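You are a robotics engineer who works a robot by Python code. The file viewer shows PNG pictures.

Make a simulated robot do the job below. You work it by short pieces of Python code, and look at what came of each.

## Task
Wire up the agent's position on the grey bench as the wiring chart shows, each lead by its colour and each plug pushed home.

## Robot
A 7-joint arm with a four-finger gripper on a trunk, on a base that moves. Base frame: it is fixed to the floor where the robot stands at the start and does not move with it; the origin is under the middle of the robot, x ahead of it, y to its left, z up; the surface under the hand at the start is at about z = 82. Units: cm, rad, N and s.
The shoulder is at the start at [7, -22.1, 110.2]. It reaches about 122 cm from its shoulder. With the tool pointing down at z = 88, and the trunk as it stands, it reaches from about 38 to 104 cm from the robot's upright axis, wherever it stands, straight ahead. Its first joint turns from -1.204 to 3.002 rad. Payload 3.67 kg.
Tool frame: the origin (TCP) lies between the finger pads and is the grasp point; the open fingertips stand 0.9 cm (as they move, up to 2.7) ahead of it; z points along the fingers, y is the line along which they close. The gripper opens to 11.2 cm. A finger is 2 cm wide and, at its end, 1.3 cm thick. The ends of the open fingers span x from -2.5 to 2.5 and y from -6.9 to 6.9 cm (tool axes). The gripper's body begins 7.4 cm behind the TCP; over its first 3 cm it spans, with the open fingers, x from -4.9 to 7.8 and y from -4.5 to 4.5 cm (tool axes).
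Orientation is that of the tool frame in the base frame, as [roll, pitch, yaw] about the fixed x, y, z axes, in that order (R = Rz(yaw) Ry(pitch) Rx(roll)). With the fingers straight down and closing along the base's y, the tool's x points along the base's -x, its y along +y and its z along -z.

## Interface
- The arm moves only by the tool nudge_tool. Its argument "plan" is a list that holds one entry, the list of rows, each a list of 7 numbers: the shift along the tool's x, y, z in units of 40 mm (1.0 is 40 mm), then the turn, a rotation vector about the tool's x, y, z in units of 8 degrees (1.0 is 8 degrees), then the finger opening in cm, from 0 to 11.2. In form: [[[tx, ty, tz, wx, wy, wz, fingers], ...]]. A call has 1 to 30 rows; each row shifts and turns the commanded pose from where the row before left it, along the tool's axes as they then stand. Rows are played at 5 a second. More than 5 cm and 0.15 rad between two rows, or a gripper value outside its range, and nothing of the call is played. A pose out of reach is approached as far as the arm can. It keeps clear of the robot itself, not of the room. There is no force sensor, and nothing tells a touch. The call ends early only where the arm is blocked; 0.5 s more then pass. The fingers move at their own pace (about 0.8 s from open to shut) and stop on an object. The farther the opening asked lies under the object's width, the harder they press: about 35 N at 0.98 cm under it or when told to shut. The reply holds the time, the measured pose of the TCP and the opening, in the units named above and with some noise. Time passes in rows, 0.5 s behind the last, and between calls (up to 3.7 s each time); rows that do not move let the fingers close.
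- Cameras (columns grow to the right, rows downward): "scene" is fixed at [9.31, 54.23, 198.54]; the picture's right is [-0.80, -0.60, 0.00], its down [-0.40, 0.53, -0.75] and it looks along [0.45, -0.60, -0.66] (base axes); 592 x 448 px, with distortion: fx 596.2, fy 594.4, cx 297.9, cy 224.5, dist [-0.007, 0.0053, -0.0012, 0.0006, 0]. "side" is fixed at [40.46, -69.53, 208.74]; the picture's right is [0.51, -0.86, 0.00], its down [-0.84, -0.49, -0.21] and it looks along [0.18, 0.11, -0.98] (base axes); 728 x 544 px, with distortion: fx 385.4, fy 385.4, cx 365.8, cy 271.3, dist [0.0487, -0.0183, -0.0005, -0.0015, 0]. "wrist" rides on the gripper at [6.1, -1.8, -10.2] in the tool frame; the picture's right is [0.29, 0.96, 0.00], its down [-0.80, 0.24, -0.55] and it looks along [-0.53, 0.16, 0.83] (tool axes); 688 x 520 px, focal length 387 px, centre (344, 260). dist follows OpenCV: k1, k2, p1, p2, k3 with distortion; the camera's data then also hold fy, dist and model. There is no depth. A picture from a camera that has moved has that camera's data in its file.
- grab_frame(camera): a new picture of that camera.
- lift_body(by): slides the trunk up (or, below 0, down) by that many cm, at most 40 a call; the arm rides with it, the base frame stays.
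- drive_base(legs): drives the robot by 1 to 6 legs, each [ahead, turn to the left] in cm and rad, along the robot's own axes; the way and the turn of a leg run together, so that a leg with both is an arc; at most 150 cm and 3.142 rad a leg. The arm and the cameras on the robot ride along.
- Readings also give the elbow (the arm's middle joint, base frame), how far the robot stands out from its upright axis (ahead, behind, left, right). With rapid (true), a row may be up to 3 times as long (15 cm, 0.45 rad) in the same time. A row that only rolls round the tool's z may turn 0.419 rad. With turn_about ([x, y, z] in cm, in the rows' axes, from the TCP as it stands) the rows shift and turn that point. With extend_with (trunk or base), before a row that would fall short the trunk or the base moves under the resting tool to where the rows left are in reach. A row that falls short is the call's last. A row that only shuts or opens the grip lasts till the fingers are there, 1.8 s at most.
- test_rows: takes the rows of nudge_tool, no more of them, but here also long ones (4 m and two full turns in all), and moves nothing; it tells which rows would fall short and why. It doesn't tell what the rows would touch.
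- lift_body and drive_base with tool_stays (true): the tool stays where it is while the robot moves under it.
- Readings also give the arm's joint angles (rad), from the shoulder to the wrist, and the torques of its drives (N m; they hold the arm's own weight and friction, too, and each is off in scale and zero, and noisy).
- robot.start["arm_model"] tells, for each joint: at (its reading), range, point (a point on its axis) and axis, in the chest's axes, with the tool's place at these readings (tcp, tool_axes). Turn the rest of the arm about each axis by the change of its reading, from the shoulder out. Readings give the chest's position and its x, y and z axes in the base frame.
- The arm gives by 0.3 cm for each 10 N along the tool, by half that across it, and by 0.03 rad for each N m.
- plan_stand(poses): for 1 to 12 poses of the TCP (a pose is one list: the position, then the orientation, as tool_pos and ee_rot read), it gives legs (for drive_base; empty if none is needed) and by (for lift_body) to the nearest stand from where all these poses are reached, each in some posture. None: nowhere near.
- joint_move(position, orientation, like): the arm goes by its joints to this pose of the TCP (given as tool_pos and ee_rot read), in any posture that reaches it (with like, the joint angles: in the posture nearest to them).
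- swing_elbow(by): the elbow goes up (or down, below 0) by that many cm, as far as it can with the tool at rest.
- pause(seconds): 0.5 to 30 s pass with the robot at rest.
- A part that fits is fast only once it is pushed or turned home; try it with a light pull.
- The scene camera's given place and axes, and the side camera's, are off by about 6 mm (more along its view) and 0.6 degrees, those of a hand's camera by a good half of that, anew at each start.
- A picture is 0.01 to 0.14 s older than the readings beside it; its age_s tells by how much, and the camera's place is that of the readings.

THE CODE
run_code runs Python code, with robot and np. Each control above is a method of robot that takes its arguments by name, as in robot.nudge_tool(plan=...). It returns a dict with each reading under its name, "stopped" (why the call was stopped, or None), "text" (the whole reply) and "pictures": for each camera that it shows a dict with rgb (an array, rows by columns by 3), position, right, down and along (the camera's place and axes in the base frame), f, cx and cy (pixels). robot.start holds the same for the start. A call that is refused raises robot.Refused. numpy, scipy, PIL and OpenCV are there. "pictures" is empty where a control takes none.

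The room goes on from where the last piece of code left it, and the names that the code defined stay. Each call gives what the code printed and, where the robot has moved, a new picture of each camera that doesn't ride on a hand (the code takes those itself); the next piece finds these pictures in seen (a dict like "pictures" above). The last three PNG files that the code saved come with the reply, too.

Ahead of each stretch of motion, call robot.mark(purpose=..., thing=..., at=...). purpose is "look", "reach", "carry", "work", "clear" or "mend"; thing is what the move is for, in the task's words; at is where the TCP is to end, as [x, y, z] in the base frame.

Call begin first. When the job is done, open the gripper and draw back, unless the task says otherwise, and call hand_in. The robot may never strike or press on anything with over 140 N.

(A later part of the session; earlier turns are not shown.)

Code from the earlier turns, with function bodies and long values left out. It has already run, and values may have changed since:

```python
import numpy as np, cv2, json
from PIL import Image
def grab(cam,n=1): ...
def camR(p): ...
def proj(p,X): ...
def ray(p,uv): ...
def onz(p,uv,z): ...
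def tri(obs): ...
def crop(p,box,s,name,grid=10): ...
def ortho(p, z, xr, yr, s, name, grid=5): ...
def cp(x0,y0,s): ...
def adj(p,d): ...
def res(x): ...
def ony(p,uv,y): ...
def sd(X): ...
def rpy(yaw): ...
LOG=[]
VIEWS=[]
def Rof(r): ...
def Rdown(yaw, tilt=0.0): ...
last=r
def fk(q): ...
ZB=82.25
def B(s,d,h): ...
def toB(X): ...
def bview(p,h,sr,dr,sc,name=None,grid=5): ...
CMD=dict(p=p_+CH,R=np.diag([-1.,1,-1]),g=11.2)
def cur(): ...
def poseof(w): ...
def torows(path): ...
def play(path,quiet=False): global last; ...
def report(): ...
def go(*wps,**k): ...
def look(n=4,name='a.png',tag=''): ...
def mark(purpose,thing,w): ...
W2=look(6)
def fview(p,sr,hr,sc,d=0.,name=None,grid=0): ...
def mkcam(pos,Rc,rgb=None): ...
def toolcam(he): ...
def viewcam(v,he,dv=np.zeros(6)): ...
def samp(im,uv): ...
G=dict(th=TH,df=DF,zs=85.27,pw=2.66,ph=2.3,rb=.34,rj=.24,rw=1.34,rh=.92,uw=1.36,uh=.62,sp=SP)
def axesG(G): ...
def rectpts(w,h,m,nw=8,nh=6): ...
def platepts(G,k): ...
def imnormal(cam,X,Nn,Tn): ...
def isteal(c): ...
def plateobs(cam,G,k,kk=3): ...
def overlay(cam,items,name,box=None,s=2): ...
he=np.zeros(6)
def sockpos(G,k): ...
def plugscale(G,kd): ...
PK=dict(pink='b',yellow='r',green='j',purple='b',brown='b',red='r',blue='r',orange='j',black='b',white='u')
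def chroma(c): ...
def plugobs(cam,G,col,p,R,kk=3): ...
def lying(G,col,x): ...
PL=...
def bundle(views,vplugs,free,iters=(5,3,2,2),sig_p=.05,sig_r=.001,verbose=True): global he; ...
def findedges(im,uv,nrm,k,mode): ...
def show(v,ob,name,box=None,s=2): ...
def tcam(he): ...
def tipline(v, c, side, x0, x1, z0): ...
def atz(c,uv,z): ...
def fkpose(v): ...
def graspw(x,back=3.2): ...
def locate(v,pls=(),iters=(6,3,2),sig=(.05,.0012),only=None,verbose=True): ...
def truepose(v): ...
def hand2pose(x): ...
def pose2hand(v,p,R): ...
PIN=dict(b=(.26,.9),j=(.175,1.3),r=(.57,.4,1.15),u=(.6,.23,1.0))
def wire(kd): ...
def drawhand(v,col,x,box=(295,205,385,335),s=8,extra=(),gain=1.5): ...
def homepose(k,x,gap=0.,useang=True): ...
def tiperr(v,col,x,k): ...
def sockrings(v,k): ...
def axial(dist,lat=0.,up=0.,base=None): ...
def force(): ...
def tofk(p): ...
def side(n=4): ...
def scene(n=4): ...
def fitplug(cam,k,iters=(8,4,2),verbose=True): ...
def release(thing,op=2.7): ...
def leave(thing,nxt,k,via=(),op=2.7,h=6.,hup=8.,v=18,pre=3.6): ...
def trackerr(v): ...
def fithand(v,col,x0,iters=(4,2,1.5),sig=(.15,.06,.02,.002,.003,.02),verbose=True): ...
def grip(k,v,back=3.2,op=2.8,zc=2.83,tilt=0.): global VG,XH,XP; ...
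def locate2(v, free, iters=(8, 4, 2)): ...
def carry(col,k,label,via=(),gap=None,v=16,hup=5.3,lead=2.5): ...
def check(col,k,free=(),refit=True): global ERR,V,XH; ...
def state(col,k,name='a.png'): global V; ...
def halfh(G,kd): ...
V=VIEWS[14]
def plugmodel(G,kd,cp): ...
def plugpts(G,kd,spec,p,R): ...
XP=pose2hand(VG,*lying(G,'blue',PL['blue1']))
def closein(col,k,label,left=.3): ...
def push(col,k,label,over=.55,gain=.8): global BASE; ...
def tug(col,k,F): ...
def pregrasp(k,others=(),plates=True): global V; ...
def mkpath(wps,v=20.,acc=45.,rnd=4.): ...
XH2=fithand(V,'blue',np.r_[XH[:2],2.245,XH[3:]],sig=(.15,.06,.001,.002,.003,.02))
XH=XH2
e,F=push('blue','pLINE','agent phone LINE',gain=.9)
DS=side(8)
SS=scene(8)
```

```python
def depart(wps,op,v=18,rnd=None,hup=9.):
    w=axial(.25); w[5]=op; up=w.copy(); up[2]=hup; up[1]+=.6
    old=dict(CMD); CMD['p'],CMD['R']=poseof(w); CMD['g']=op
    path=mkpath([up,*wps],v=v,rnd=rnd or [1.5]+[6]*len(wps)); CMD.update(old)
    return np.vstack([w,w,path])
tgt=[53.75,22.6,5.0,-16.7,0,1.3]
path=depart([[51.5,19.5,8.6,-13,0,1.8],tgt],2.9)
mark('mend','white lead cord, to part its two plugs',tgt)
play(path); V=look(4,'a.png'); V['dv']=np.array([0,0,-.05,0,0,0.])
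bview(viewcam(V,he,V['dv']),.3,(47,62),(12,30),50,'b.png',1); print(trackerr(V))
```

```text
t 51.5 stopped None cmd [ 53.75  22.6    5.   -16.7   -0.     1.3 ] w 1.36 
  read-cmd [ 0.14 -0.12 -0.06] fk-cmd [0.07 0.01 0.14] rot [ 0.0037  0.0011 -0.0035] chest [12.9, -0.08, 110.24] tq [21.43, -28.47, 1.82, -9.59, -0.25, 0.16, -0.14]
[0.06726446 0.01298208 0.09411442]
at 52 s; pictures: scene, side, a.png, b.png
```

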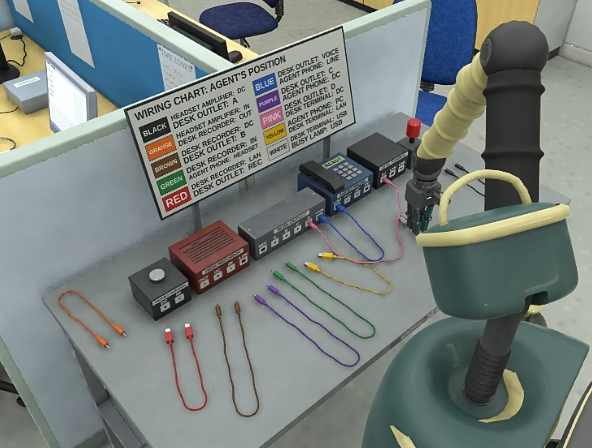

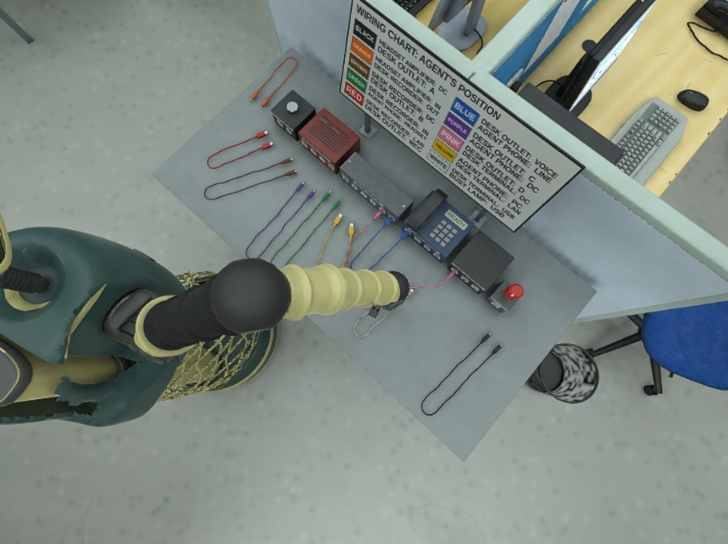

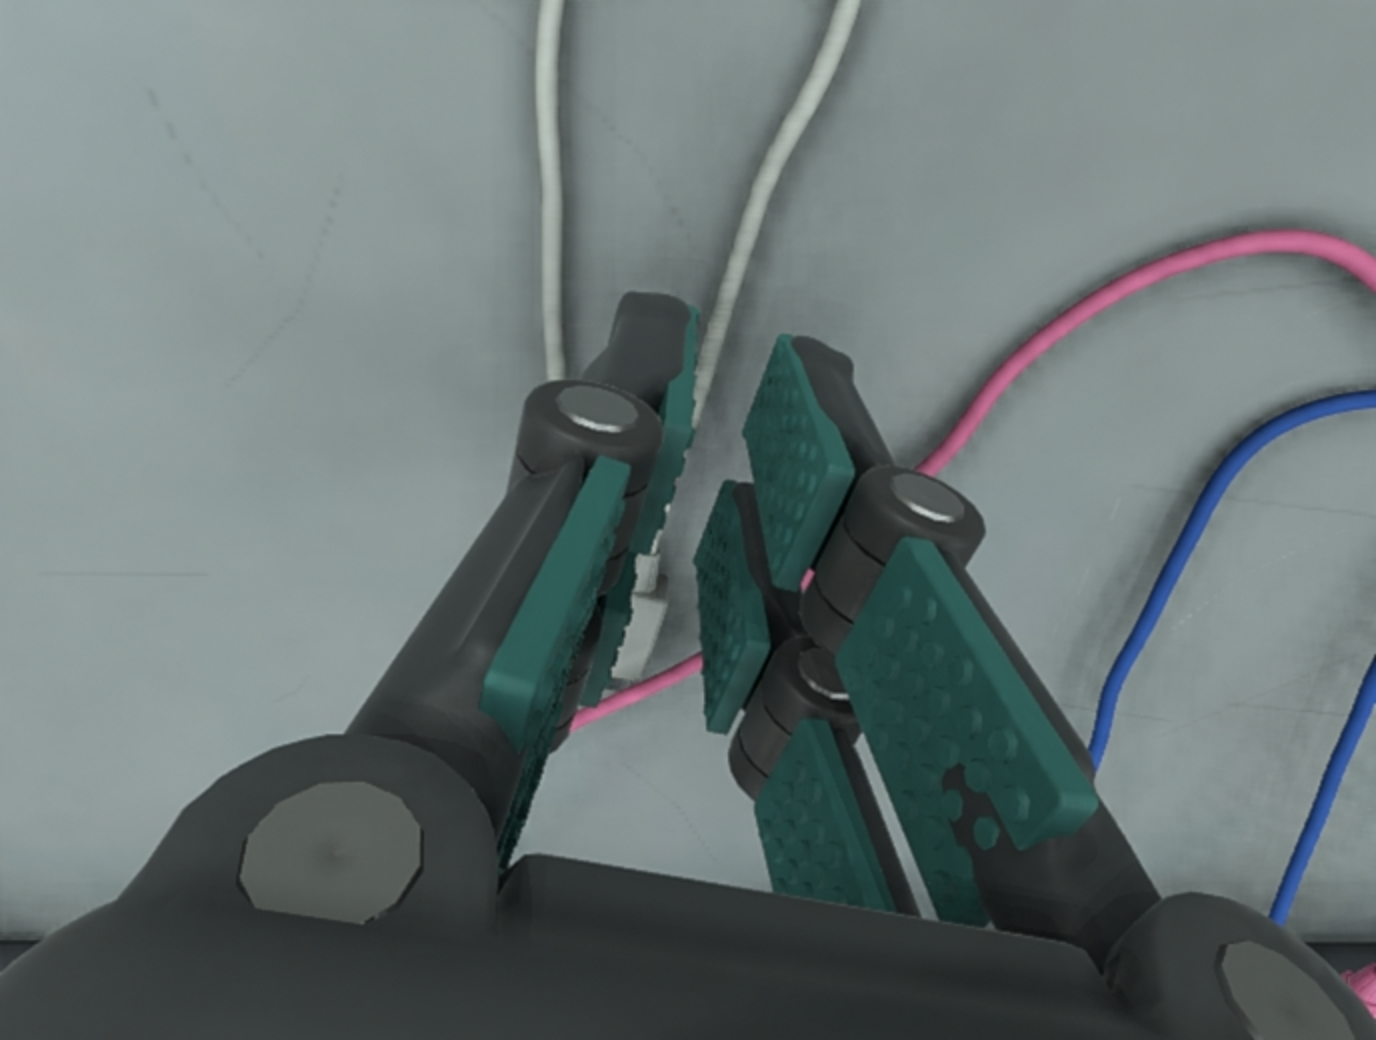

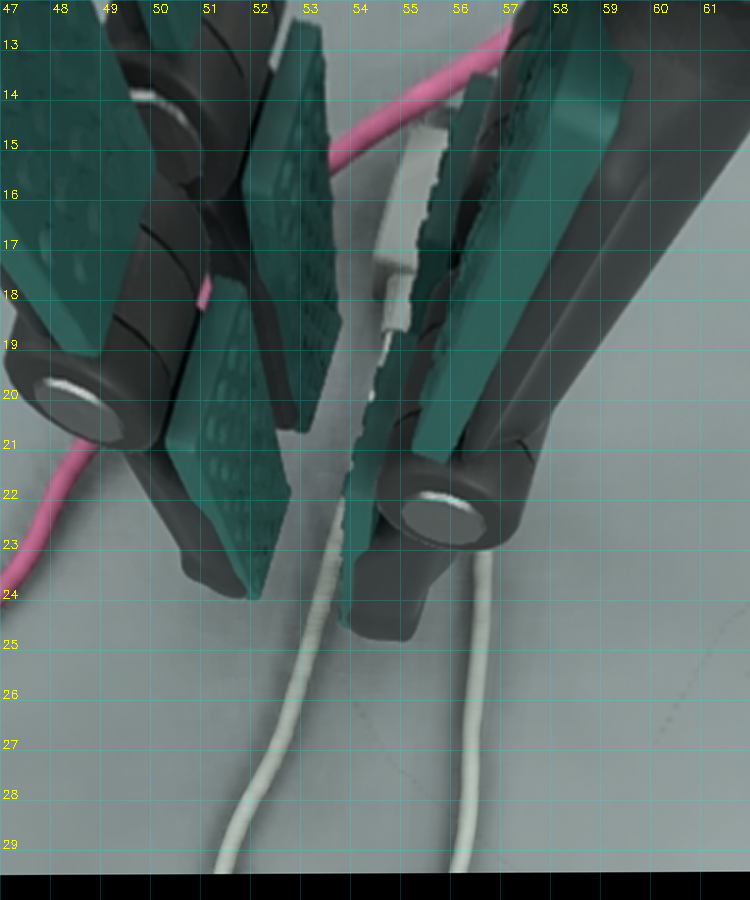

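```python
w=[53.72,22.6,2.27,-16.7,0,1.3]
back=[53.72-7.5*np.sin(np.radians(16.7)),22.6+7.5*np.cos(np.radians(16.7)),2.5,-16.7,0,0]
mark('mend','white lead plug, drawn out by its cord',back)
play(np.vstack([mkpath([w],v=7,acc=22),w[:5]+[0]]))
if last['gripper_width']>.2:
    go(back,v=9,acc=25)
V=look(4,'a.png'); V['dv']=np.array([0,0,-.05,0,0,0.])
DS=side(8); bview(DS,.7,(46,68),(8,34),36,'b.png',1);
```

```text
t 53.5 stopped None cmd [ 53.72  22.6    2.27 -16.7   -0.     0.  ] w 0.34 
  read-cmd [-0.02 -0.16  0.2 ] fk-cmd [0.11 0.01 0.25] rot [0.0019 0.0032 0.0026] chest [12.91, -0.05, 110.25] tq [22.87, -26.61, 3.65, -8.51, -0.01, 0.35, 0.04]
t 55.2 stopped None cmd [ 51.56  29.78   2.5  -16.7   -0.     0.  ] w 0.34 
  read-cmd [-0.03 -0.29  0.09] fk-cmd [ 0.02 -0.1   0.25] rot [0.0016 0.0008 0.0003] chest [12.92, -0.06, 110.24] tq [17.74, -26.47, 3.28, -7.37, -0.23, 0.03, -0.03]
at 56 s; pictures: scene, side, a.png, b.png
```

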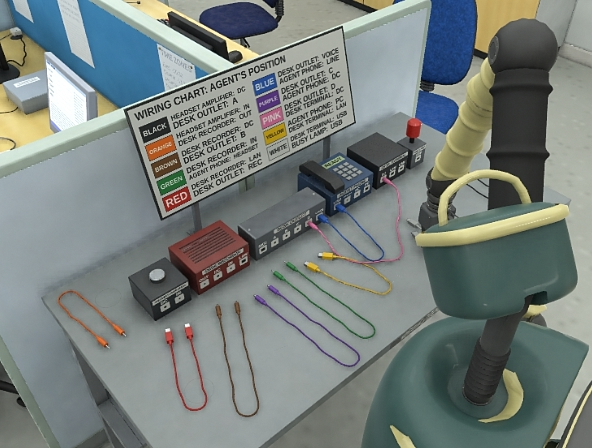

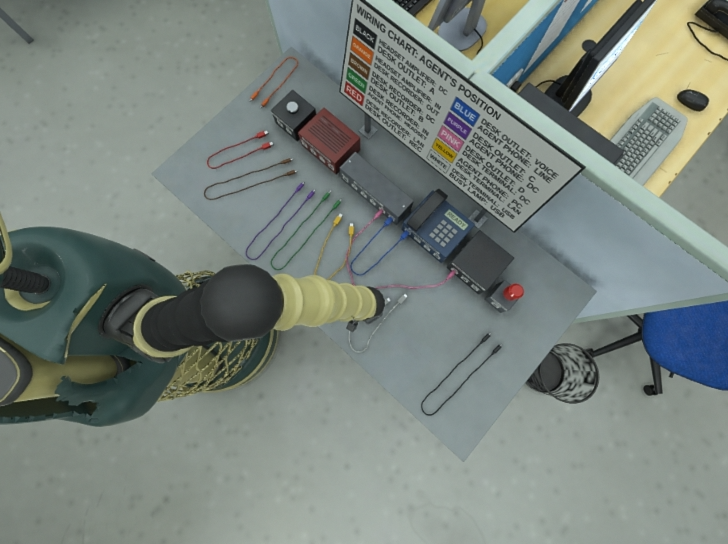

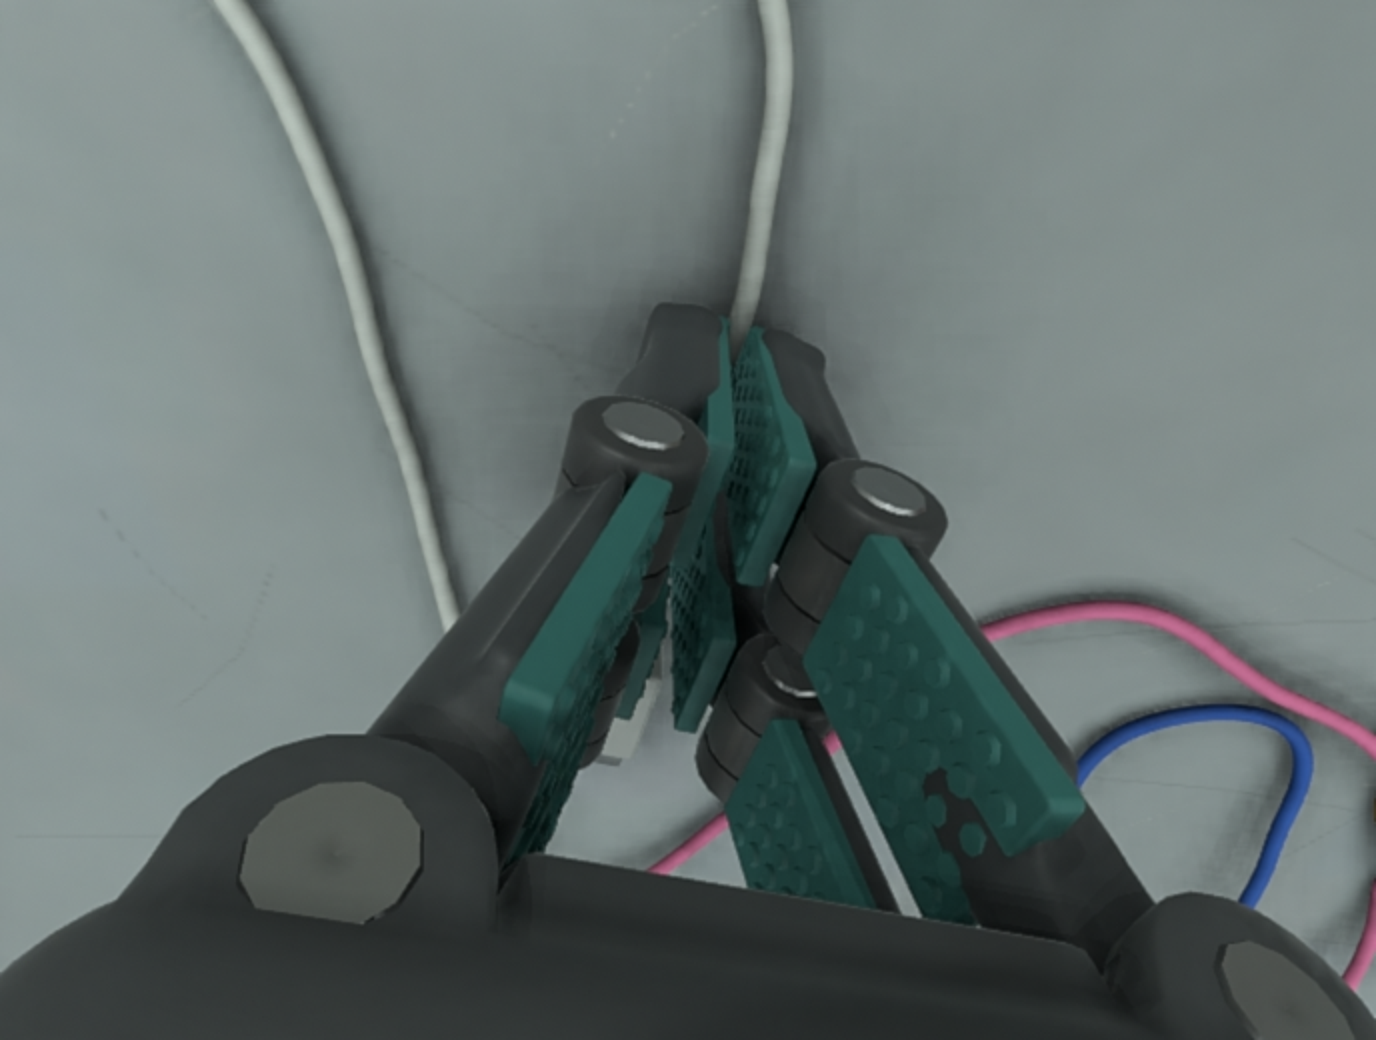

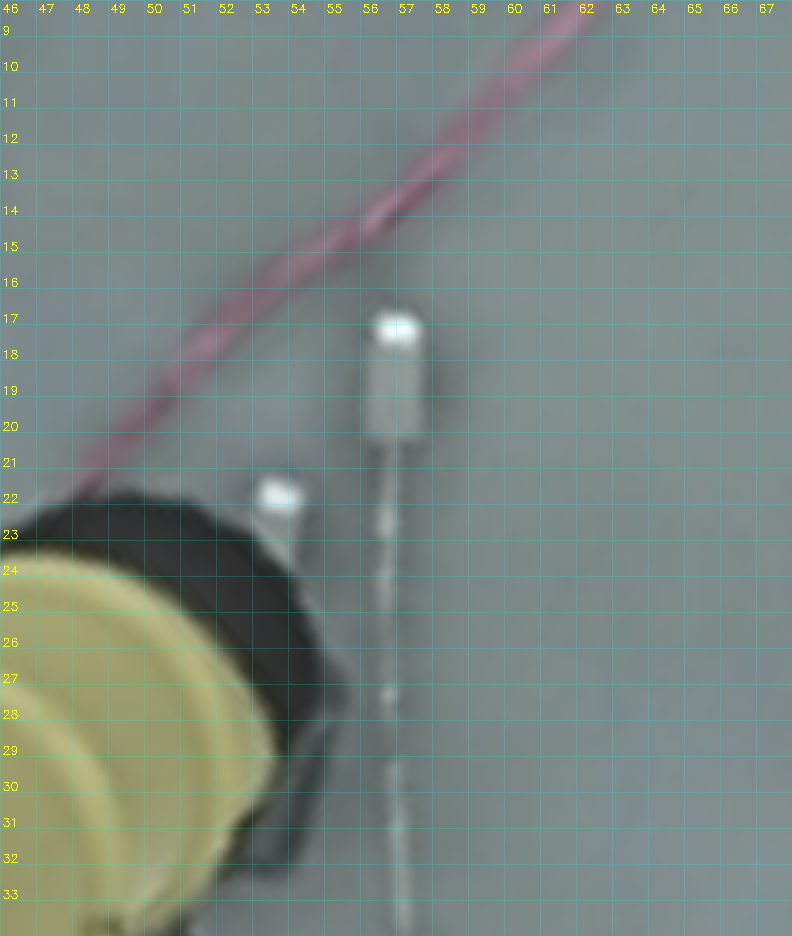

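```python
PL['white2']=[57.0,17.55,-2]; PL['white1']=[52.6,23.2,-17]
c_=cur(); w=[c_[0]-1.2,c_[1]+1.0,2.4,c_[3],0,0]
p1=mkpath([w],v=6,acc=22); w2=w[:5]+[1.6]
old=dict(CMD); CMD['p'],CMD['R']=poseof(w); CMD['g']=1.6
g=graspw(PL['white2'],3.7); tgt=[g[0],g[1],6,-2,2,3.6]
p2=mkpath([[w[0],w[1],6.8,w[3],0,1.8],tgt],v=15,rnd=2.5); CMD.update(old)
mark('mend','white lead plug, set free',w); play(np.vstack([p1,w2]),quiet=True)
mark('reach','white lead plug',tgt); play(p2)
pregrasp('white2')
x=pose2hand(V,*lying(G,'white',PL['white2']))
Image.fromarray(drawhand(V,'white',x,box=(290,170,375,300),s=8,gain=1.3)).save('b.png')
```

```text
t 59.0 stopped None cmd [56.87 21.25  6.   -2.    2.    3.6 ] w 3.57 
  read-cmd [ 0.05 -0.08  0.  ] fk-cmd [ 0.05 -0.01  0.12] rot [ 0.0026 -0.0025  0.0001] chest [12.91, -0.09, 110.24] tq [21.49, -31.14, 3.97, -8.92, -0.02, 0.32, 0.01]
locate dv(s,d,h) [-0.093  0.035 -0.18 ] [0.0015 0.0013 0.0006] rms px 0.34 [('tUSB', 32)]
few plates: arm pose used
white2 [56.96 17.96 -1.74] was [57.   17.55 -2.  ] n 41 rms px 0.66
at 59 s; pictures: scene, side, a.png, b.png
```

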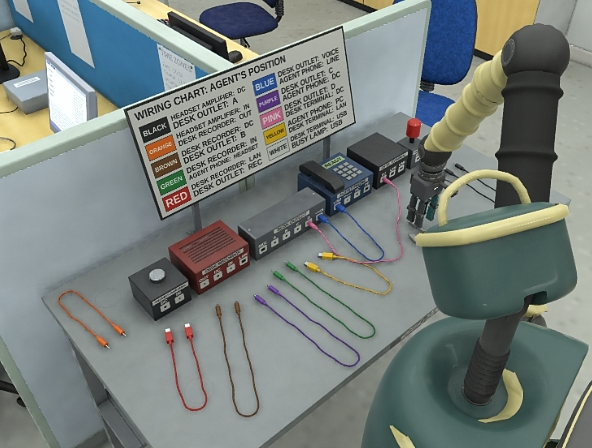

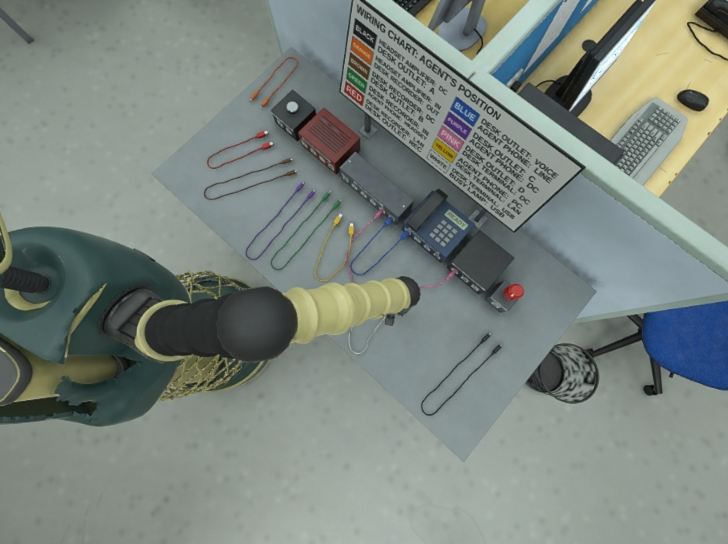

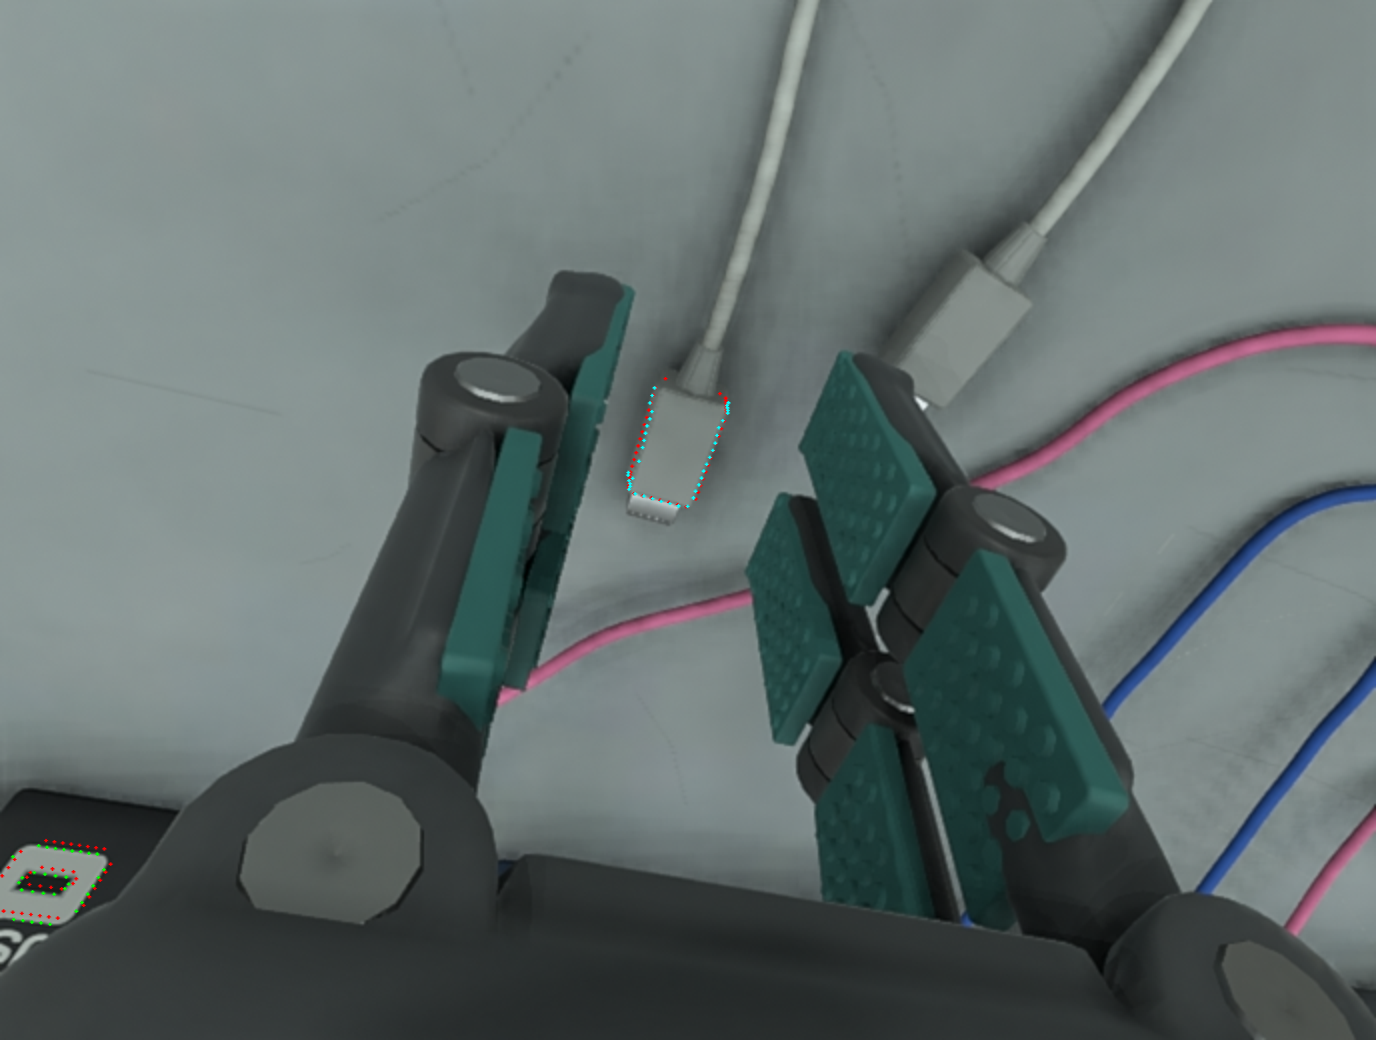

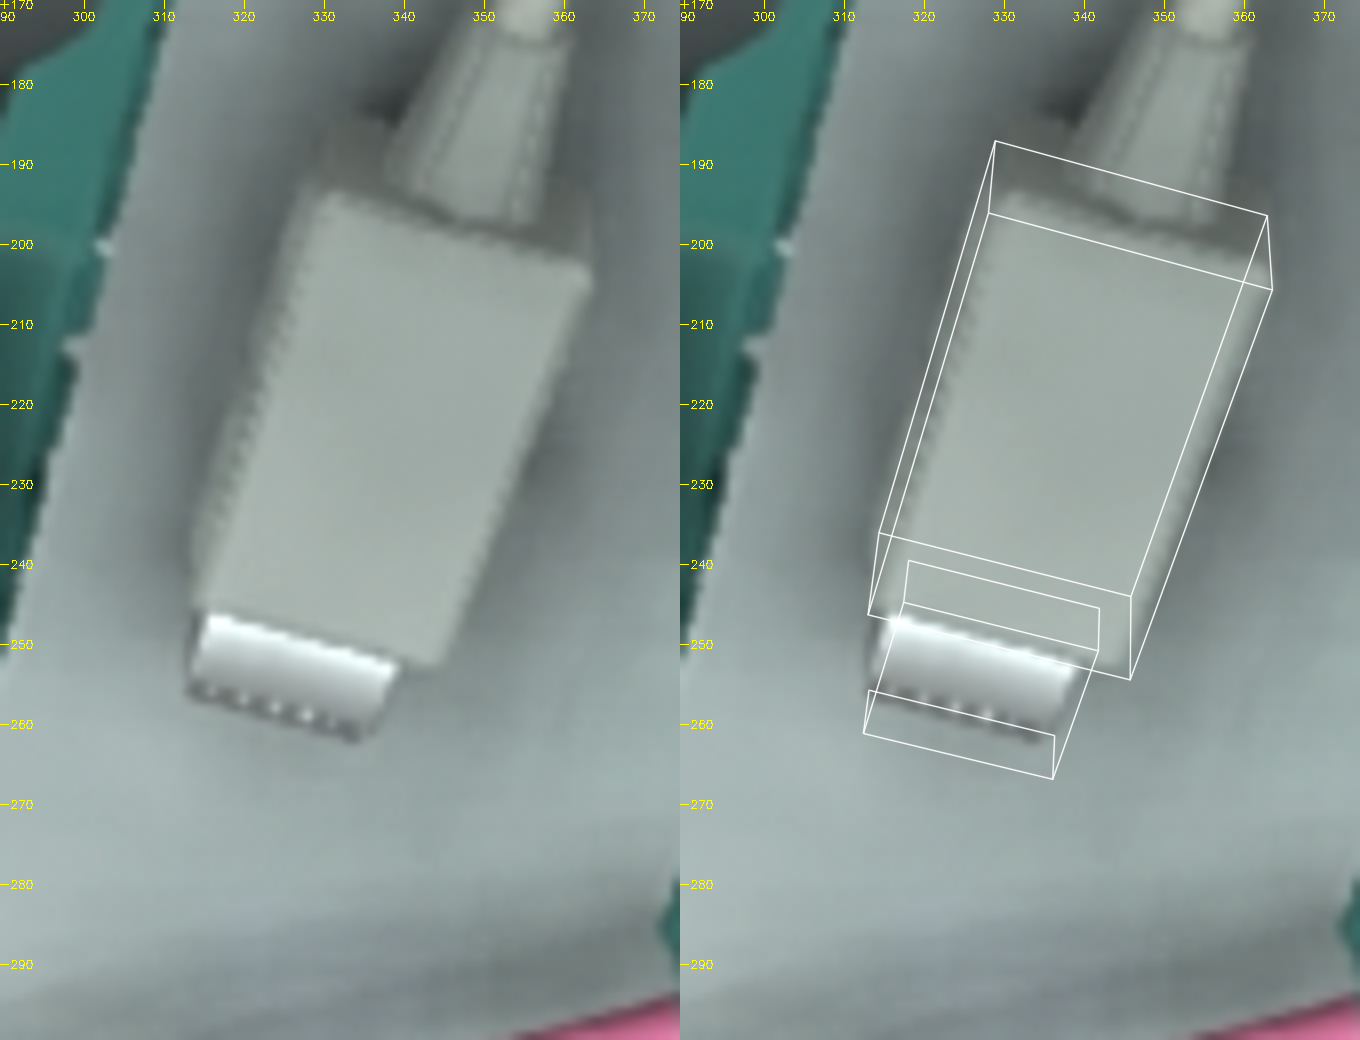

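```python
def drawworld(v,col,x,box,s=8,gain=1.4):
    return drawhand(v,col,pose2hand(v,*lying(G,col,x)),box=box,s=s,gain=gain)
G.update(u_w=1.574,u_h=1.12,u_L=2.74,u_c=.552); PIN['u']=(.6,.225,.9)
v14=VIEWS[14]
PL['white3']=[60.3,16.85,-17]; PL['white4']=[55.7,15.4,-17]
c=viewcam(v14,he,v14['dv']); fitplug(c,'white3',(3,2,1.5)); 
c=viewcam(V,he,V['dv']); fitplug(c,'white2',(2,1.5))
Image.fromarray(drawworld(v14,'white',PL['white3'],(460,110,575,220),6)).save('a.png')
Image.fromarray(drawworld(V,'white',PL['white2'],(300,170,375,270),9)).save('b.png')
Image.fromarray(np.hstack([crop(W2,(0,0,70,95),9,None),crop(VIEWS[11],(610,0,688,95),9,None)])).save('c.png')
```

```text
white3 [ 60.38  16.84 -14.8 ] was [ 60.3   16.85 -17.  ] n 11 rms px 0.09
white2 [57.01 18.08 -2.32] was [56.96 17.96 -1.74] n 34 rms px 0.4
at 59 s; pictures: a.png, b.png, c.png
```

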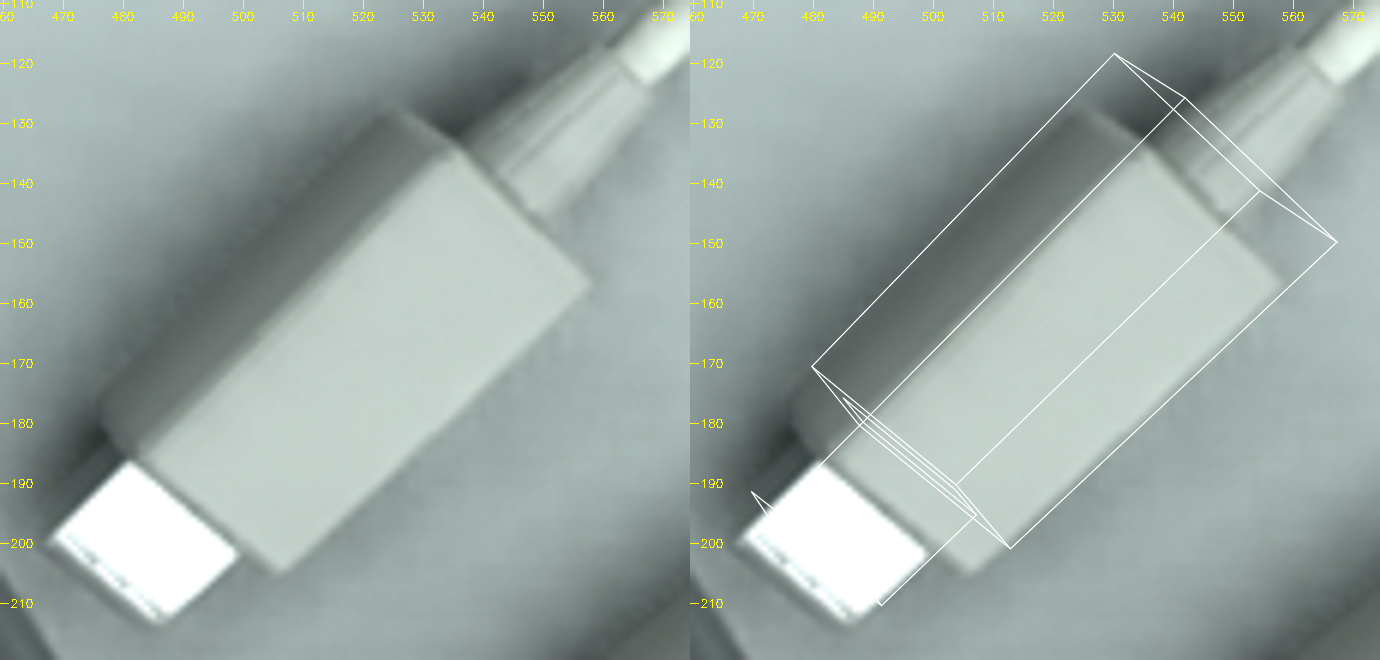

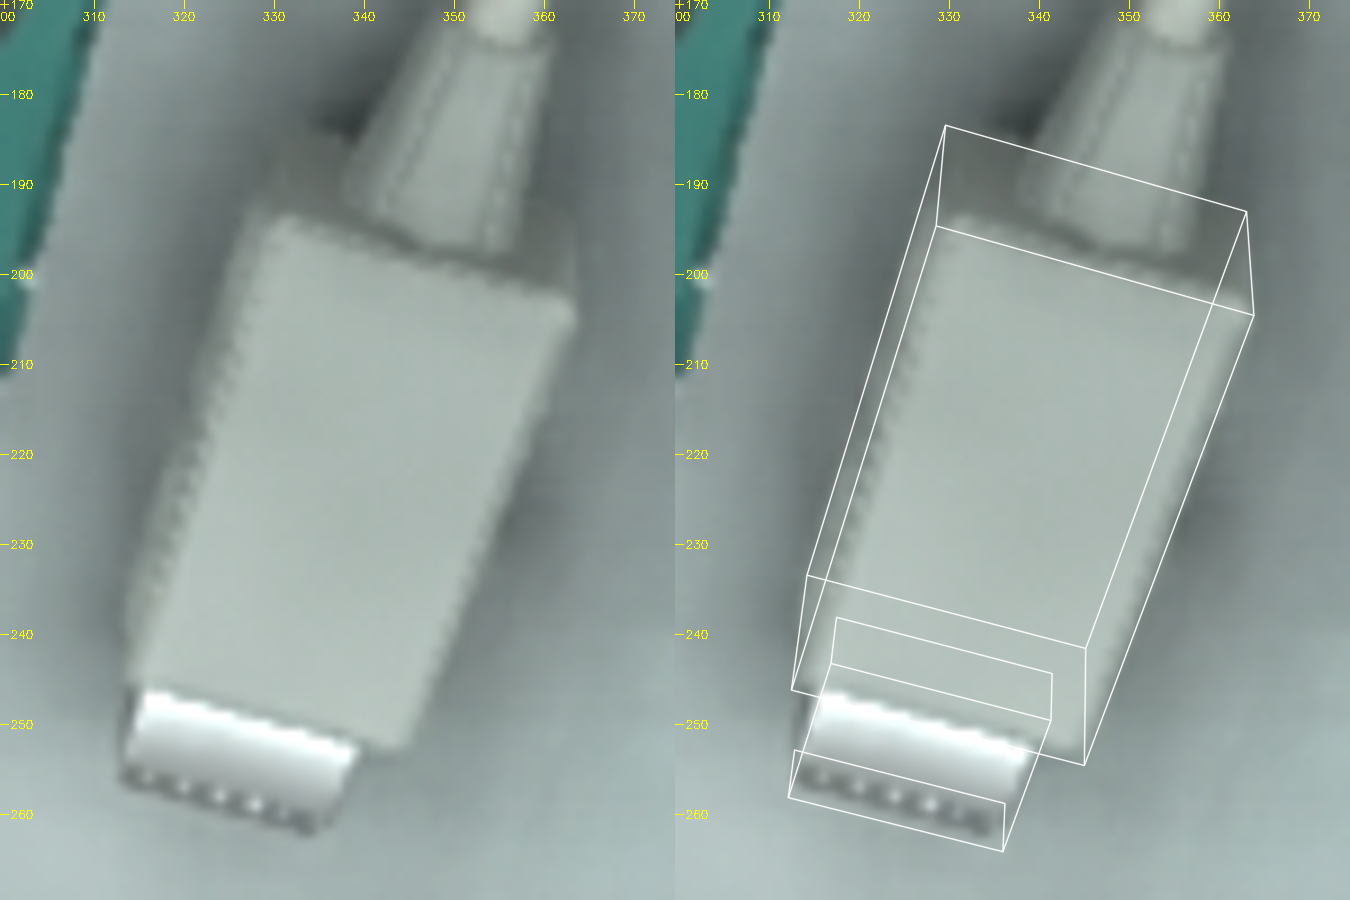

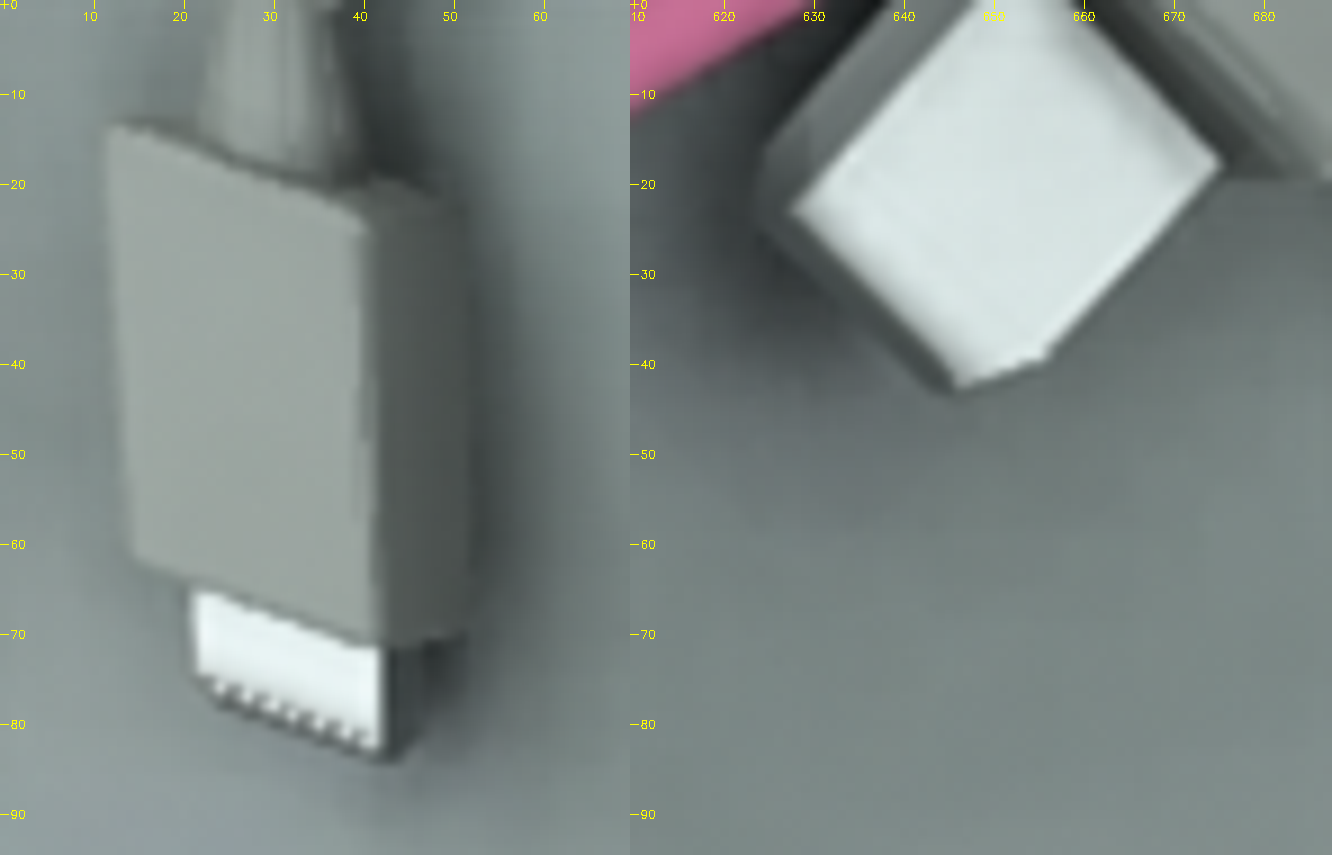

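```python
PIN['u']=(.57,.22,.85); G.update(u_w=1.56,u_L=2.72)
def grip(k,v,back=3.2,op=2.8,zc=2.83,tilt=0.,fit=True):
    global XH,XP,VG
    e=trackerr(v); g=graspw(PL[k],back)
    w=[g[0]-e[0]*.7,g[1]-e[1]*.5,G['zb']-ZB+zc-.08,PL[k][2],tilt,op]
    mark('reach',k[:-1]+' lead plug',w)
    play(np.vstack([mkpath([w],v=8,acc=25),w[:5]+[0]]))
    VG=look(4,None); VG['dv']=v['dv'].copy()
    zf=truepose(VG)[0][2]-.01; zcmd=CMD['p'][2]+.03; VG['dv'][2]+=.6*(zcmd-zf)-.01
    XP=pose2hand(VG,*lying(G,k[:-1],PL[k])); print('as it lay',np.round(XP,3),'tcp over bench by joints %.3f by command %.3f'%(zf-G['zb'],zcmd-G['zb']))
    XP[1]=0; XP[5]=0; XP[3]=0
    XH=fithand(VG,k[:-1],XP) if fit else XP.copy()
    return VG
def carry(col,k,label,via=(),gap=None,v=17,hup=5.3,lead=2.5,tilt=0.,first=(0,0)):
    gap=gap or PIN[PK[col]][-1]+.9
    x=XH.copy(); x[3:]=0; x[4]=np.radians(tilt)
    hp=homepose(k,x,gap); hp[2]-=.06; c_=cur()
    mark('carry','%s lead plug to %s'%(col,label),hp)
    wps=[[c_[0]+first[0],c_[1]+first[1],hup,c_[3],tilt,0],*[[*w[:4],tilt,0] for w in via],hp+[0,lead,0,0,0,0],hp]
    path=mkpath(wps,v=v,acc=35,rnd=[2 if hup<8 else 4]+[6]*len(via)+[2])
    while len(path)>30:
        n=min(30,len(path)-8); play(path[:n],quiet=True); path=path[n:]
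    play(path)
grip('white2',V,back=3.65,op=2.6,zc=2.88,tilt=2.)
Image.fromarray(drawhand(VG,'white',XH,box=(290,215,385,345),s=7)).save('a.png')
```

```text
t 60.7 stopped None cmd [56.83 21.73  2.6  -2.32  2.    0.  ] w 1.59 
  read-cmd [ 0.08 -0.19 -0.08] fk-cmd [ 0.11 -0.1   0.11] rot [ 0.0015  0.0021 -0.002 ] chest [12.91, -0.06, 110.24] tq [21.24, -28.19, 4.52, -7.25, -0.08, 0.28, 0.07]
as it lay [-3.478e+00  7.100e-02  2.400e+00  1.000e-03  3.300e-02 -2.000e-03] tcp over bench by joints 2.847 by command 2.830
in hand [-3.53  -0.023  2.399  0.     0.033 -0.017] prior [-3.478  0.     2.4    0.     0.033  0.   ] n 10 rms px 0.61
at 61 s; pictures: scene, side, a.png
```

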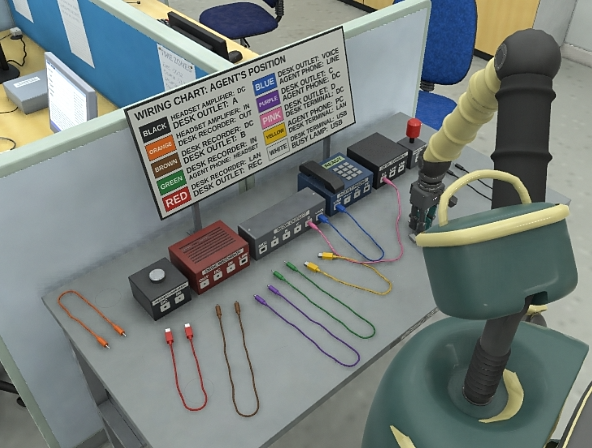

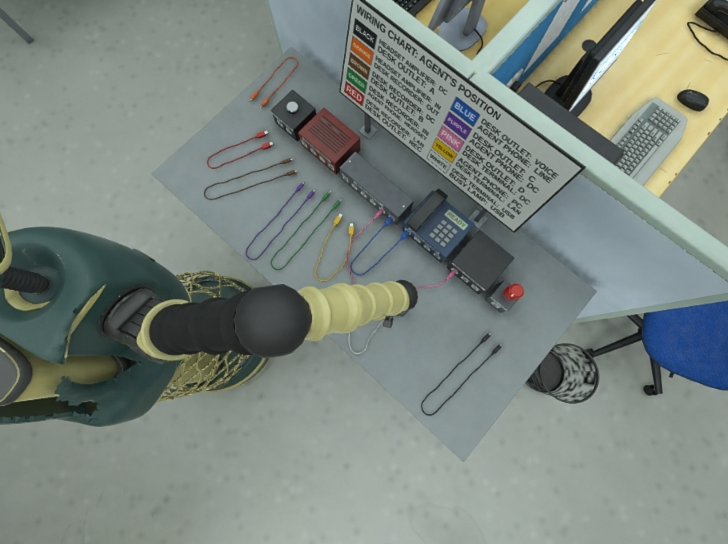

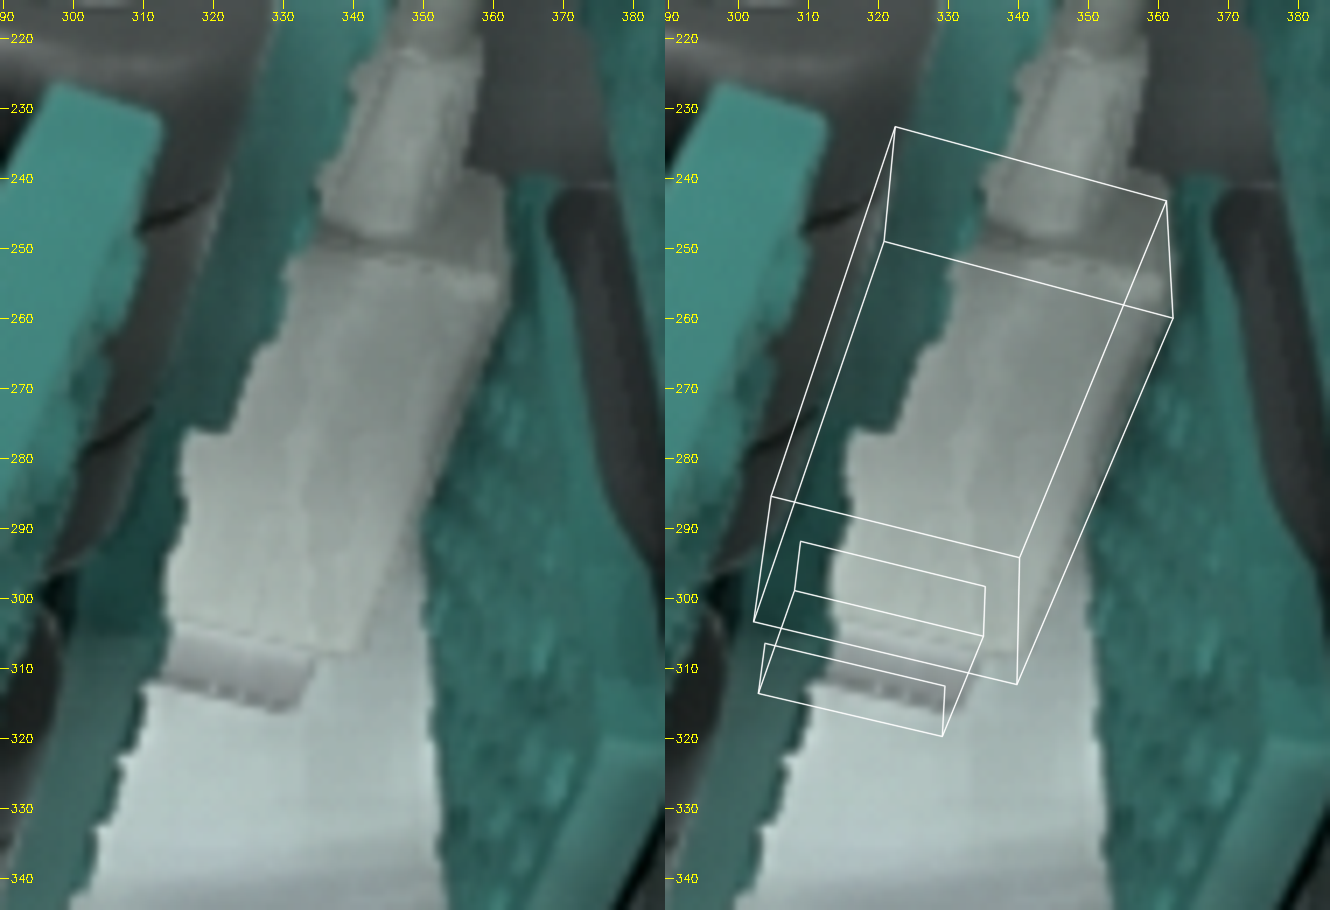

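```python
XH=np.array([-3.40,0,2.395,0,.033,0])
carry('white','lUSB','busy lamp USB',via=[[76,14,10,0]],hup=9,tilt=2.,gap=1.9)
check('white','lUSB',free=['sl'],refit=False)
```

```text
t 64.7 stopped None cmd [80.48  6.24  5.15 -0.22  2.    0.  ] w 1.59 
  read-cmd [-0.38 -0.44 -0.04] fk-cmd [-2.06  0.15  1.86] rot [ 0.0204 -0.0051  0.0045] chest [12.9, -2.28, 110.41] tq [27.27, -37.5, 3.42, -14.0, 0.06, 0.31, 0.08]
Traceback (most recent call last):
  File "code53", line 4, in <module>
    check('white','lUSB',free=['sl'],refit=False)
    ~~~~~^^^^^^^^^^^^^^^^^^^^^^^^^^^^^^^^^^^^^^^^
  File "code30", line 29, in check
    if free: locate2(V,list(free))
             ~~~~~~~^^^^^^^^^^^^^^
  File "code30", line 15, in locate2
    s=least_squares(f,np.r_[v['dv'],0*g0],x_scale=sg); v['dv']=s.x[:6]; G.update(zip(free,g0+s.x[6:]))
  File "code30", line 13, in f
    r=np.concatenate([(((proj(c,platepts(g,k)[0])-uv)*nr).sum(1))[ok] for k,ok,uv,nr in o])/.5
      ~~~~~~~~~~~~~~^^^^^^^^^^^^^^^^^^^^^^^^^^^^^^^^^^^^^^^^^^^^^^^^^^^^^^^^^^^^^^^^^^^^^^^
ValueError: need at least one array to concatenate
at 65 s; pictures: scene, side
```

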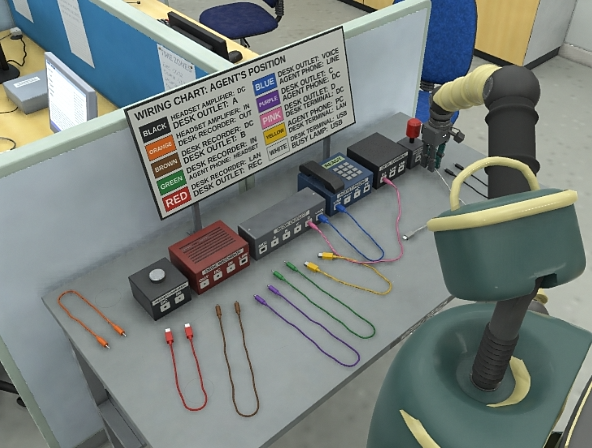

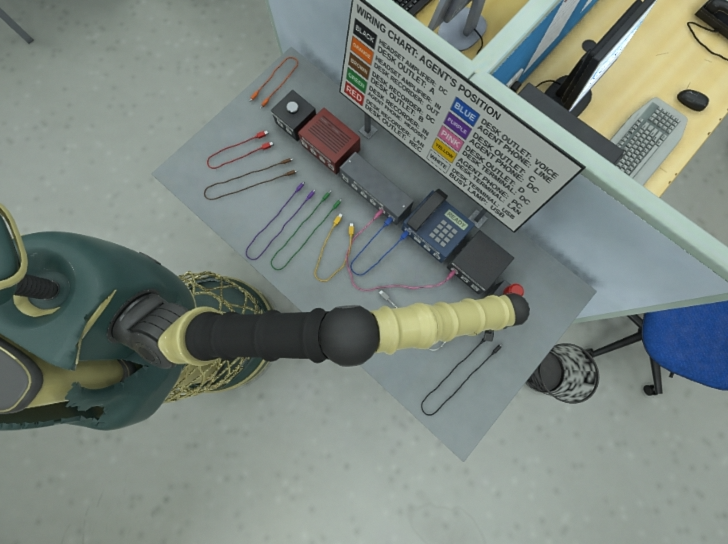

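```python
print(last['text'])
for L in LOG[-5:]: r=L['r']; print(np.round(L['cmd'][:3],1),r['chest position'],r['trunk travel left (down, up)'],np.round(r['chest axes'],4).tolist(),r['robot x, y, heading'])
Image.fromarray(V['rgb']).resize((1376,1040),Image.BICUBIC).save('a.png')
DS2=side(4)
Image.fromarray(np.hstack([crop(DS,(0,210,300,470),2.4,None,0),crop(DS2,(0,210,300,470),2.4,None,0)])).save('b.png')
```

```text
time: 64.7
tool_pos: [69.77, -96.12, 87.36]
ee_rot: [-3.141, 0.034, 2.931]
gripper_width: 1.59
joint angles: [2.519, 0.836, -0.592, 1.199, -0.204, -0.925, -0.642]
joint torques: [27.27, -37.5, 3.42, -14.0, 0.06, 0.31, 0.08]
elbow: [42.1, -62.06, 135.58]
joints allow a turn about the tool's z of: [4.189, -2.618]
trunk travel left (down, up): [-55.0, 29.0]
robot x, y, heading: [13.14, 0.03, 0.008]
stands out: [62.7, 28.0, 30.1, 103.0]
chest position: [12.9, -2.28, 110.41]
chest axes: [[1.0, 0.0013, -0.0005], [-0.0013, 0.9998, 0.0211], [0.0006, -0.0211, 0.9998]]
[51.6 29.8  2.5] [12.92, -0.06, 110.24] [-55.0, 29.0] [[1.0, 0.0013, -0.0001], [-0.0013, 1.0, 0.0006], [0.0001, -0.0006, 1.0]] [13.14, 0.03, 0.008]
[50.4 30.8  2.4] [12.91, -0.07, 110.24] [-55.0, 29.0] [[1.0, 0.0012, -0.0001], [-0.0012, 1.0, 0.0006], [0.0001, -0.0006, 1.0]] [13.14, 0.03, 0.008]
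[56.9 21.2  6. ] [12.91, -0.09, 110.24] [-55.0, 29.0] [[1.0, 0.0013, 0.0], [-0.0013, 1.0, 0.0008], [0.0, -0.0008, 1.0]] [13.14, 0.03, 0.008]
[56.8 21.7  2.6] [12.91, -0.06, 110.24] [-55.0, 29.0] [[1.0, 0.0012, 0.0], [-0.0012, 1.0, 0.0005], [0.0, -0.0005, 1.0]] [13.14, 0.03, 0.008]
[80.5  6.2  5.2] [12.9, -2.28, 110.41] [-55.0, 29.0] [[1.0, 0.0013, -0.0005], [-0.0013, 0.9998, 0.0211], [0.0006, -0.0211, 0.9998]] [13.14, 0.03, 0.008]
at 65 s; pictures: a.png, b.png
```

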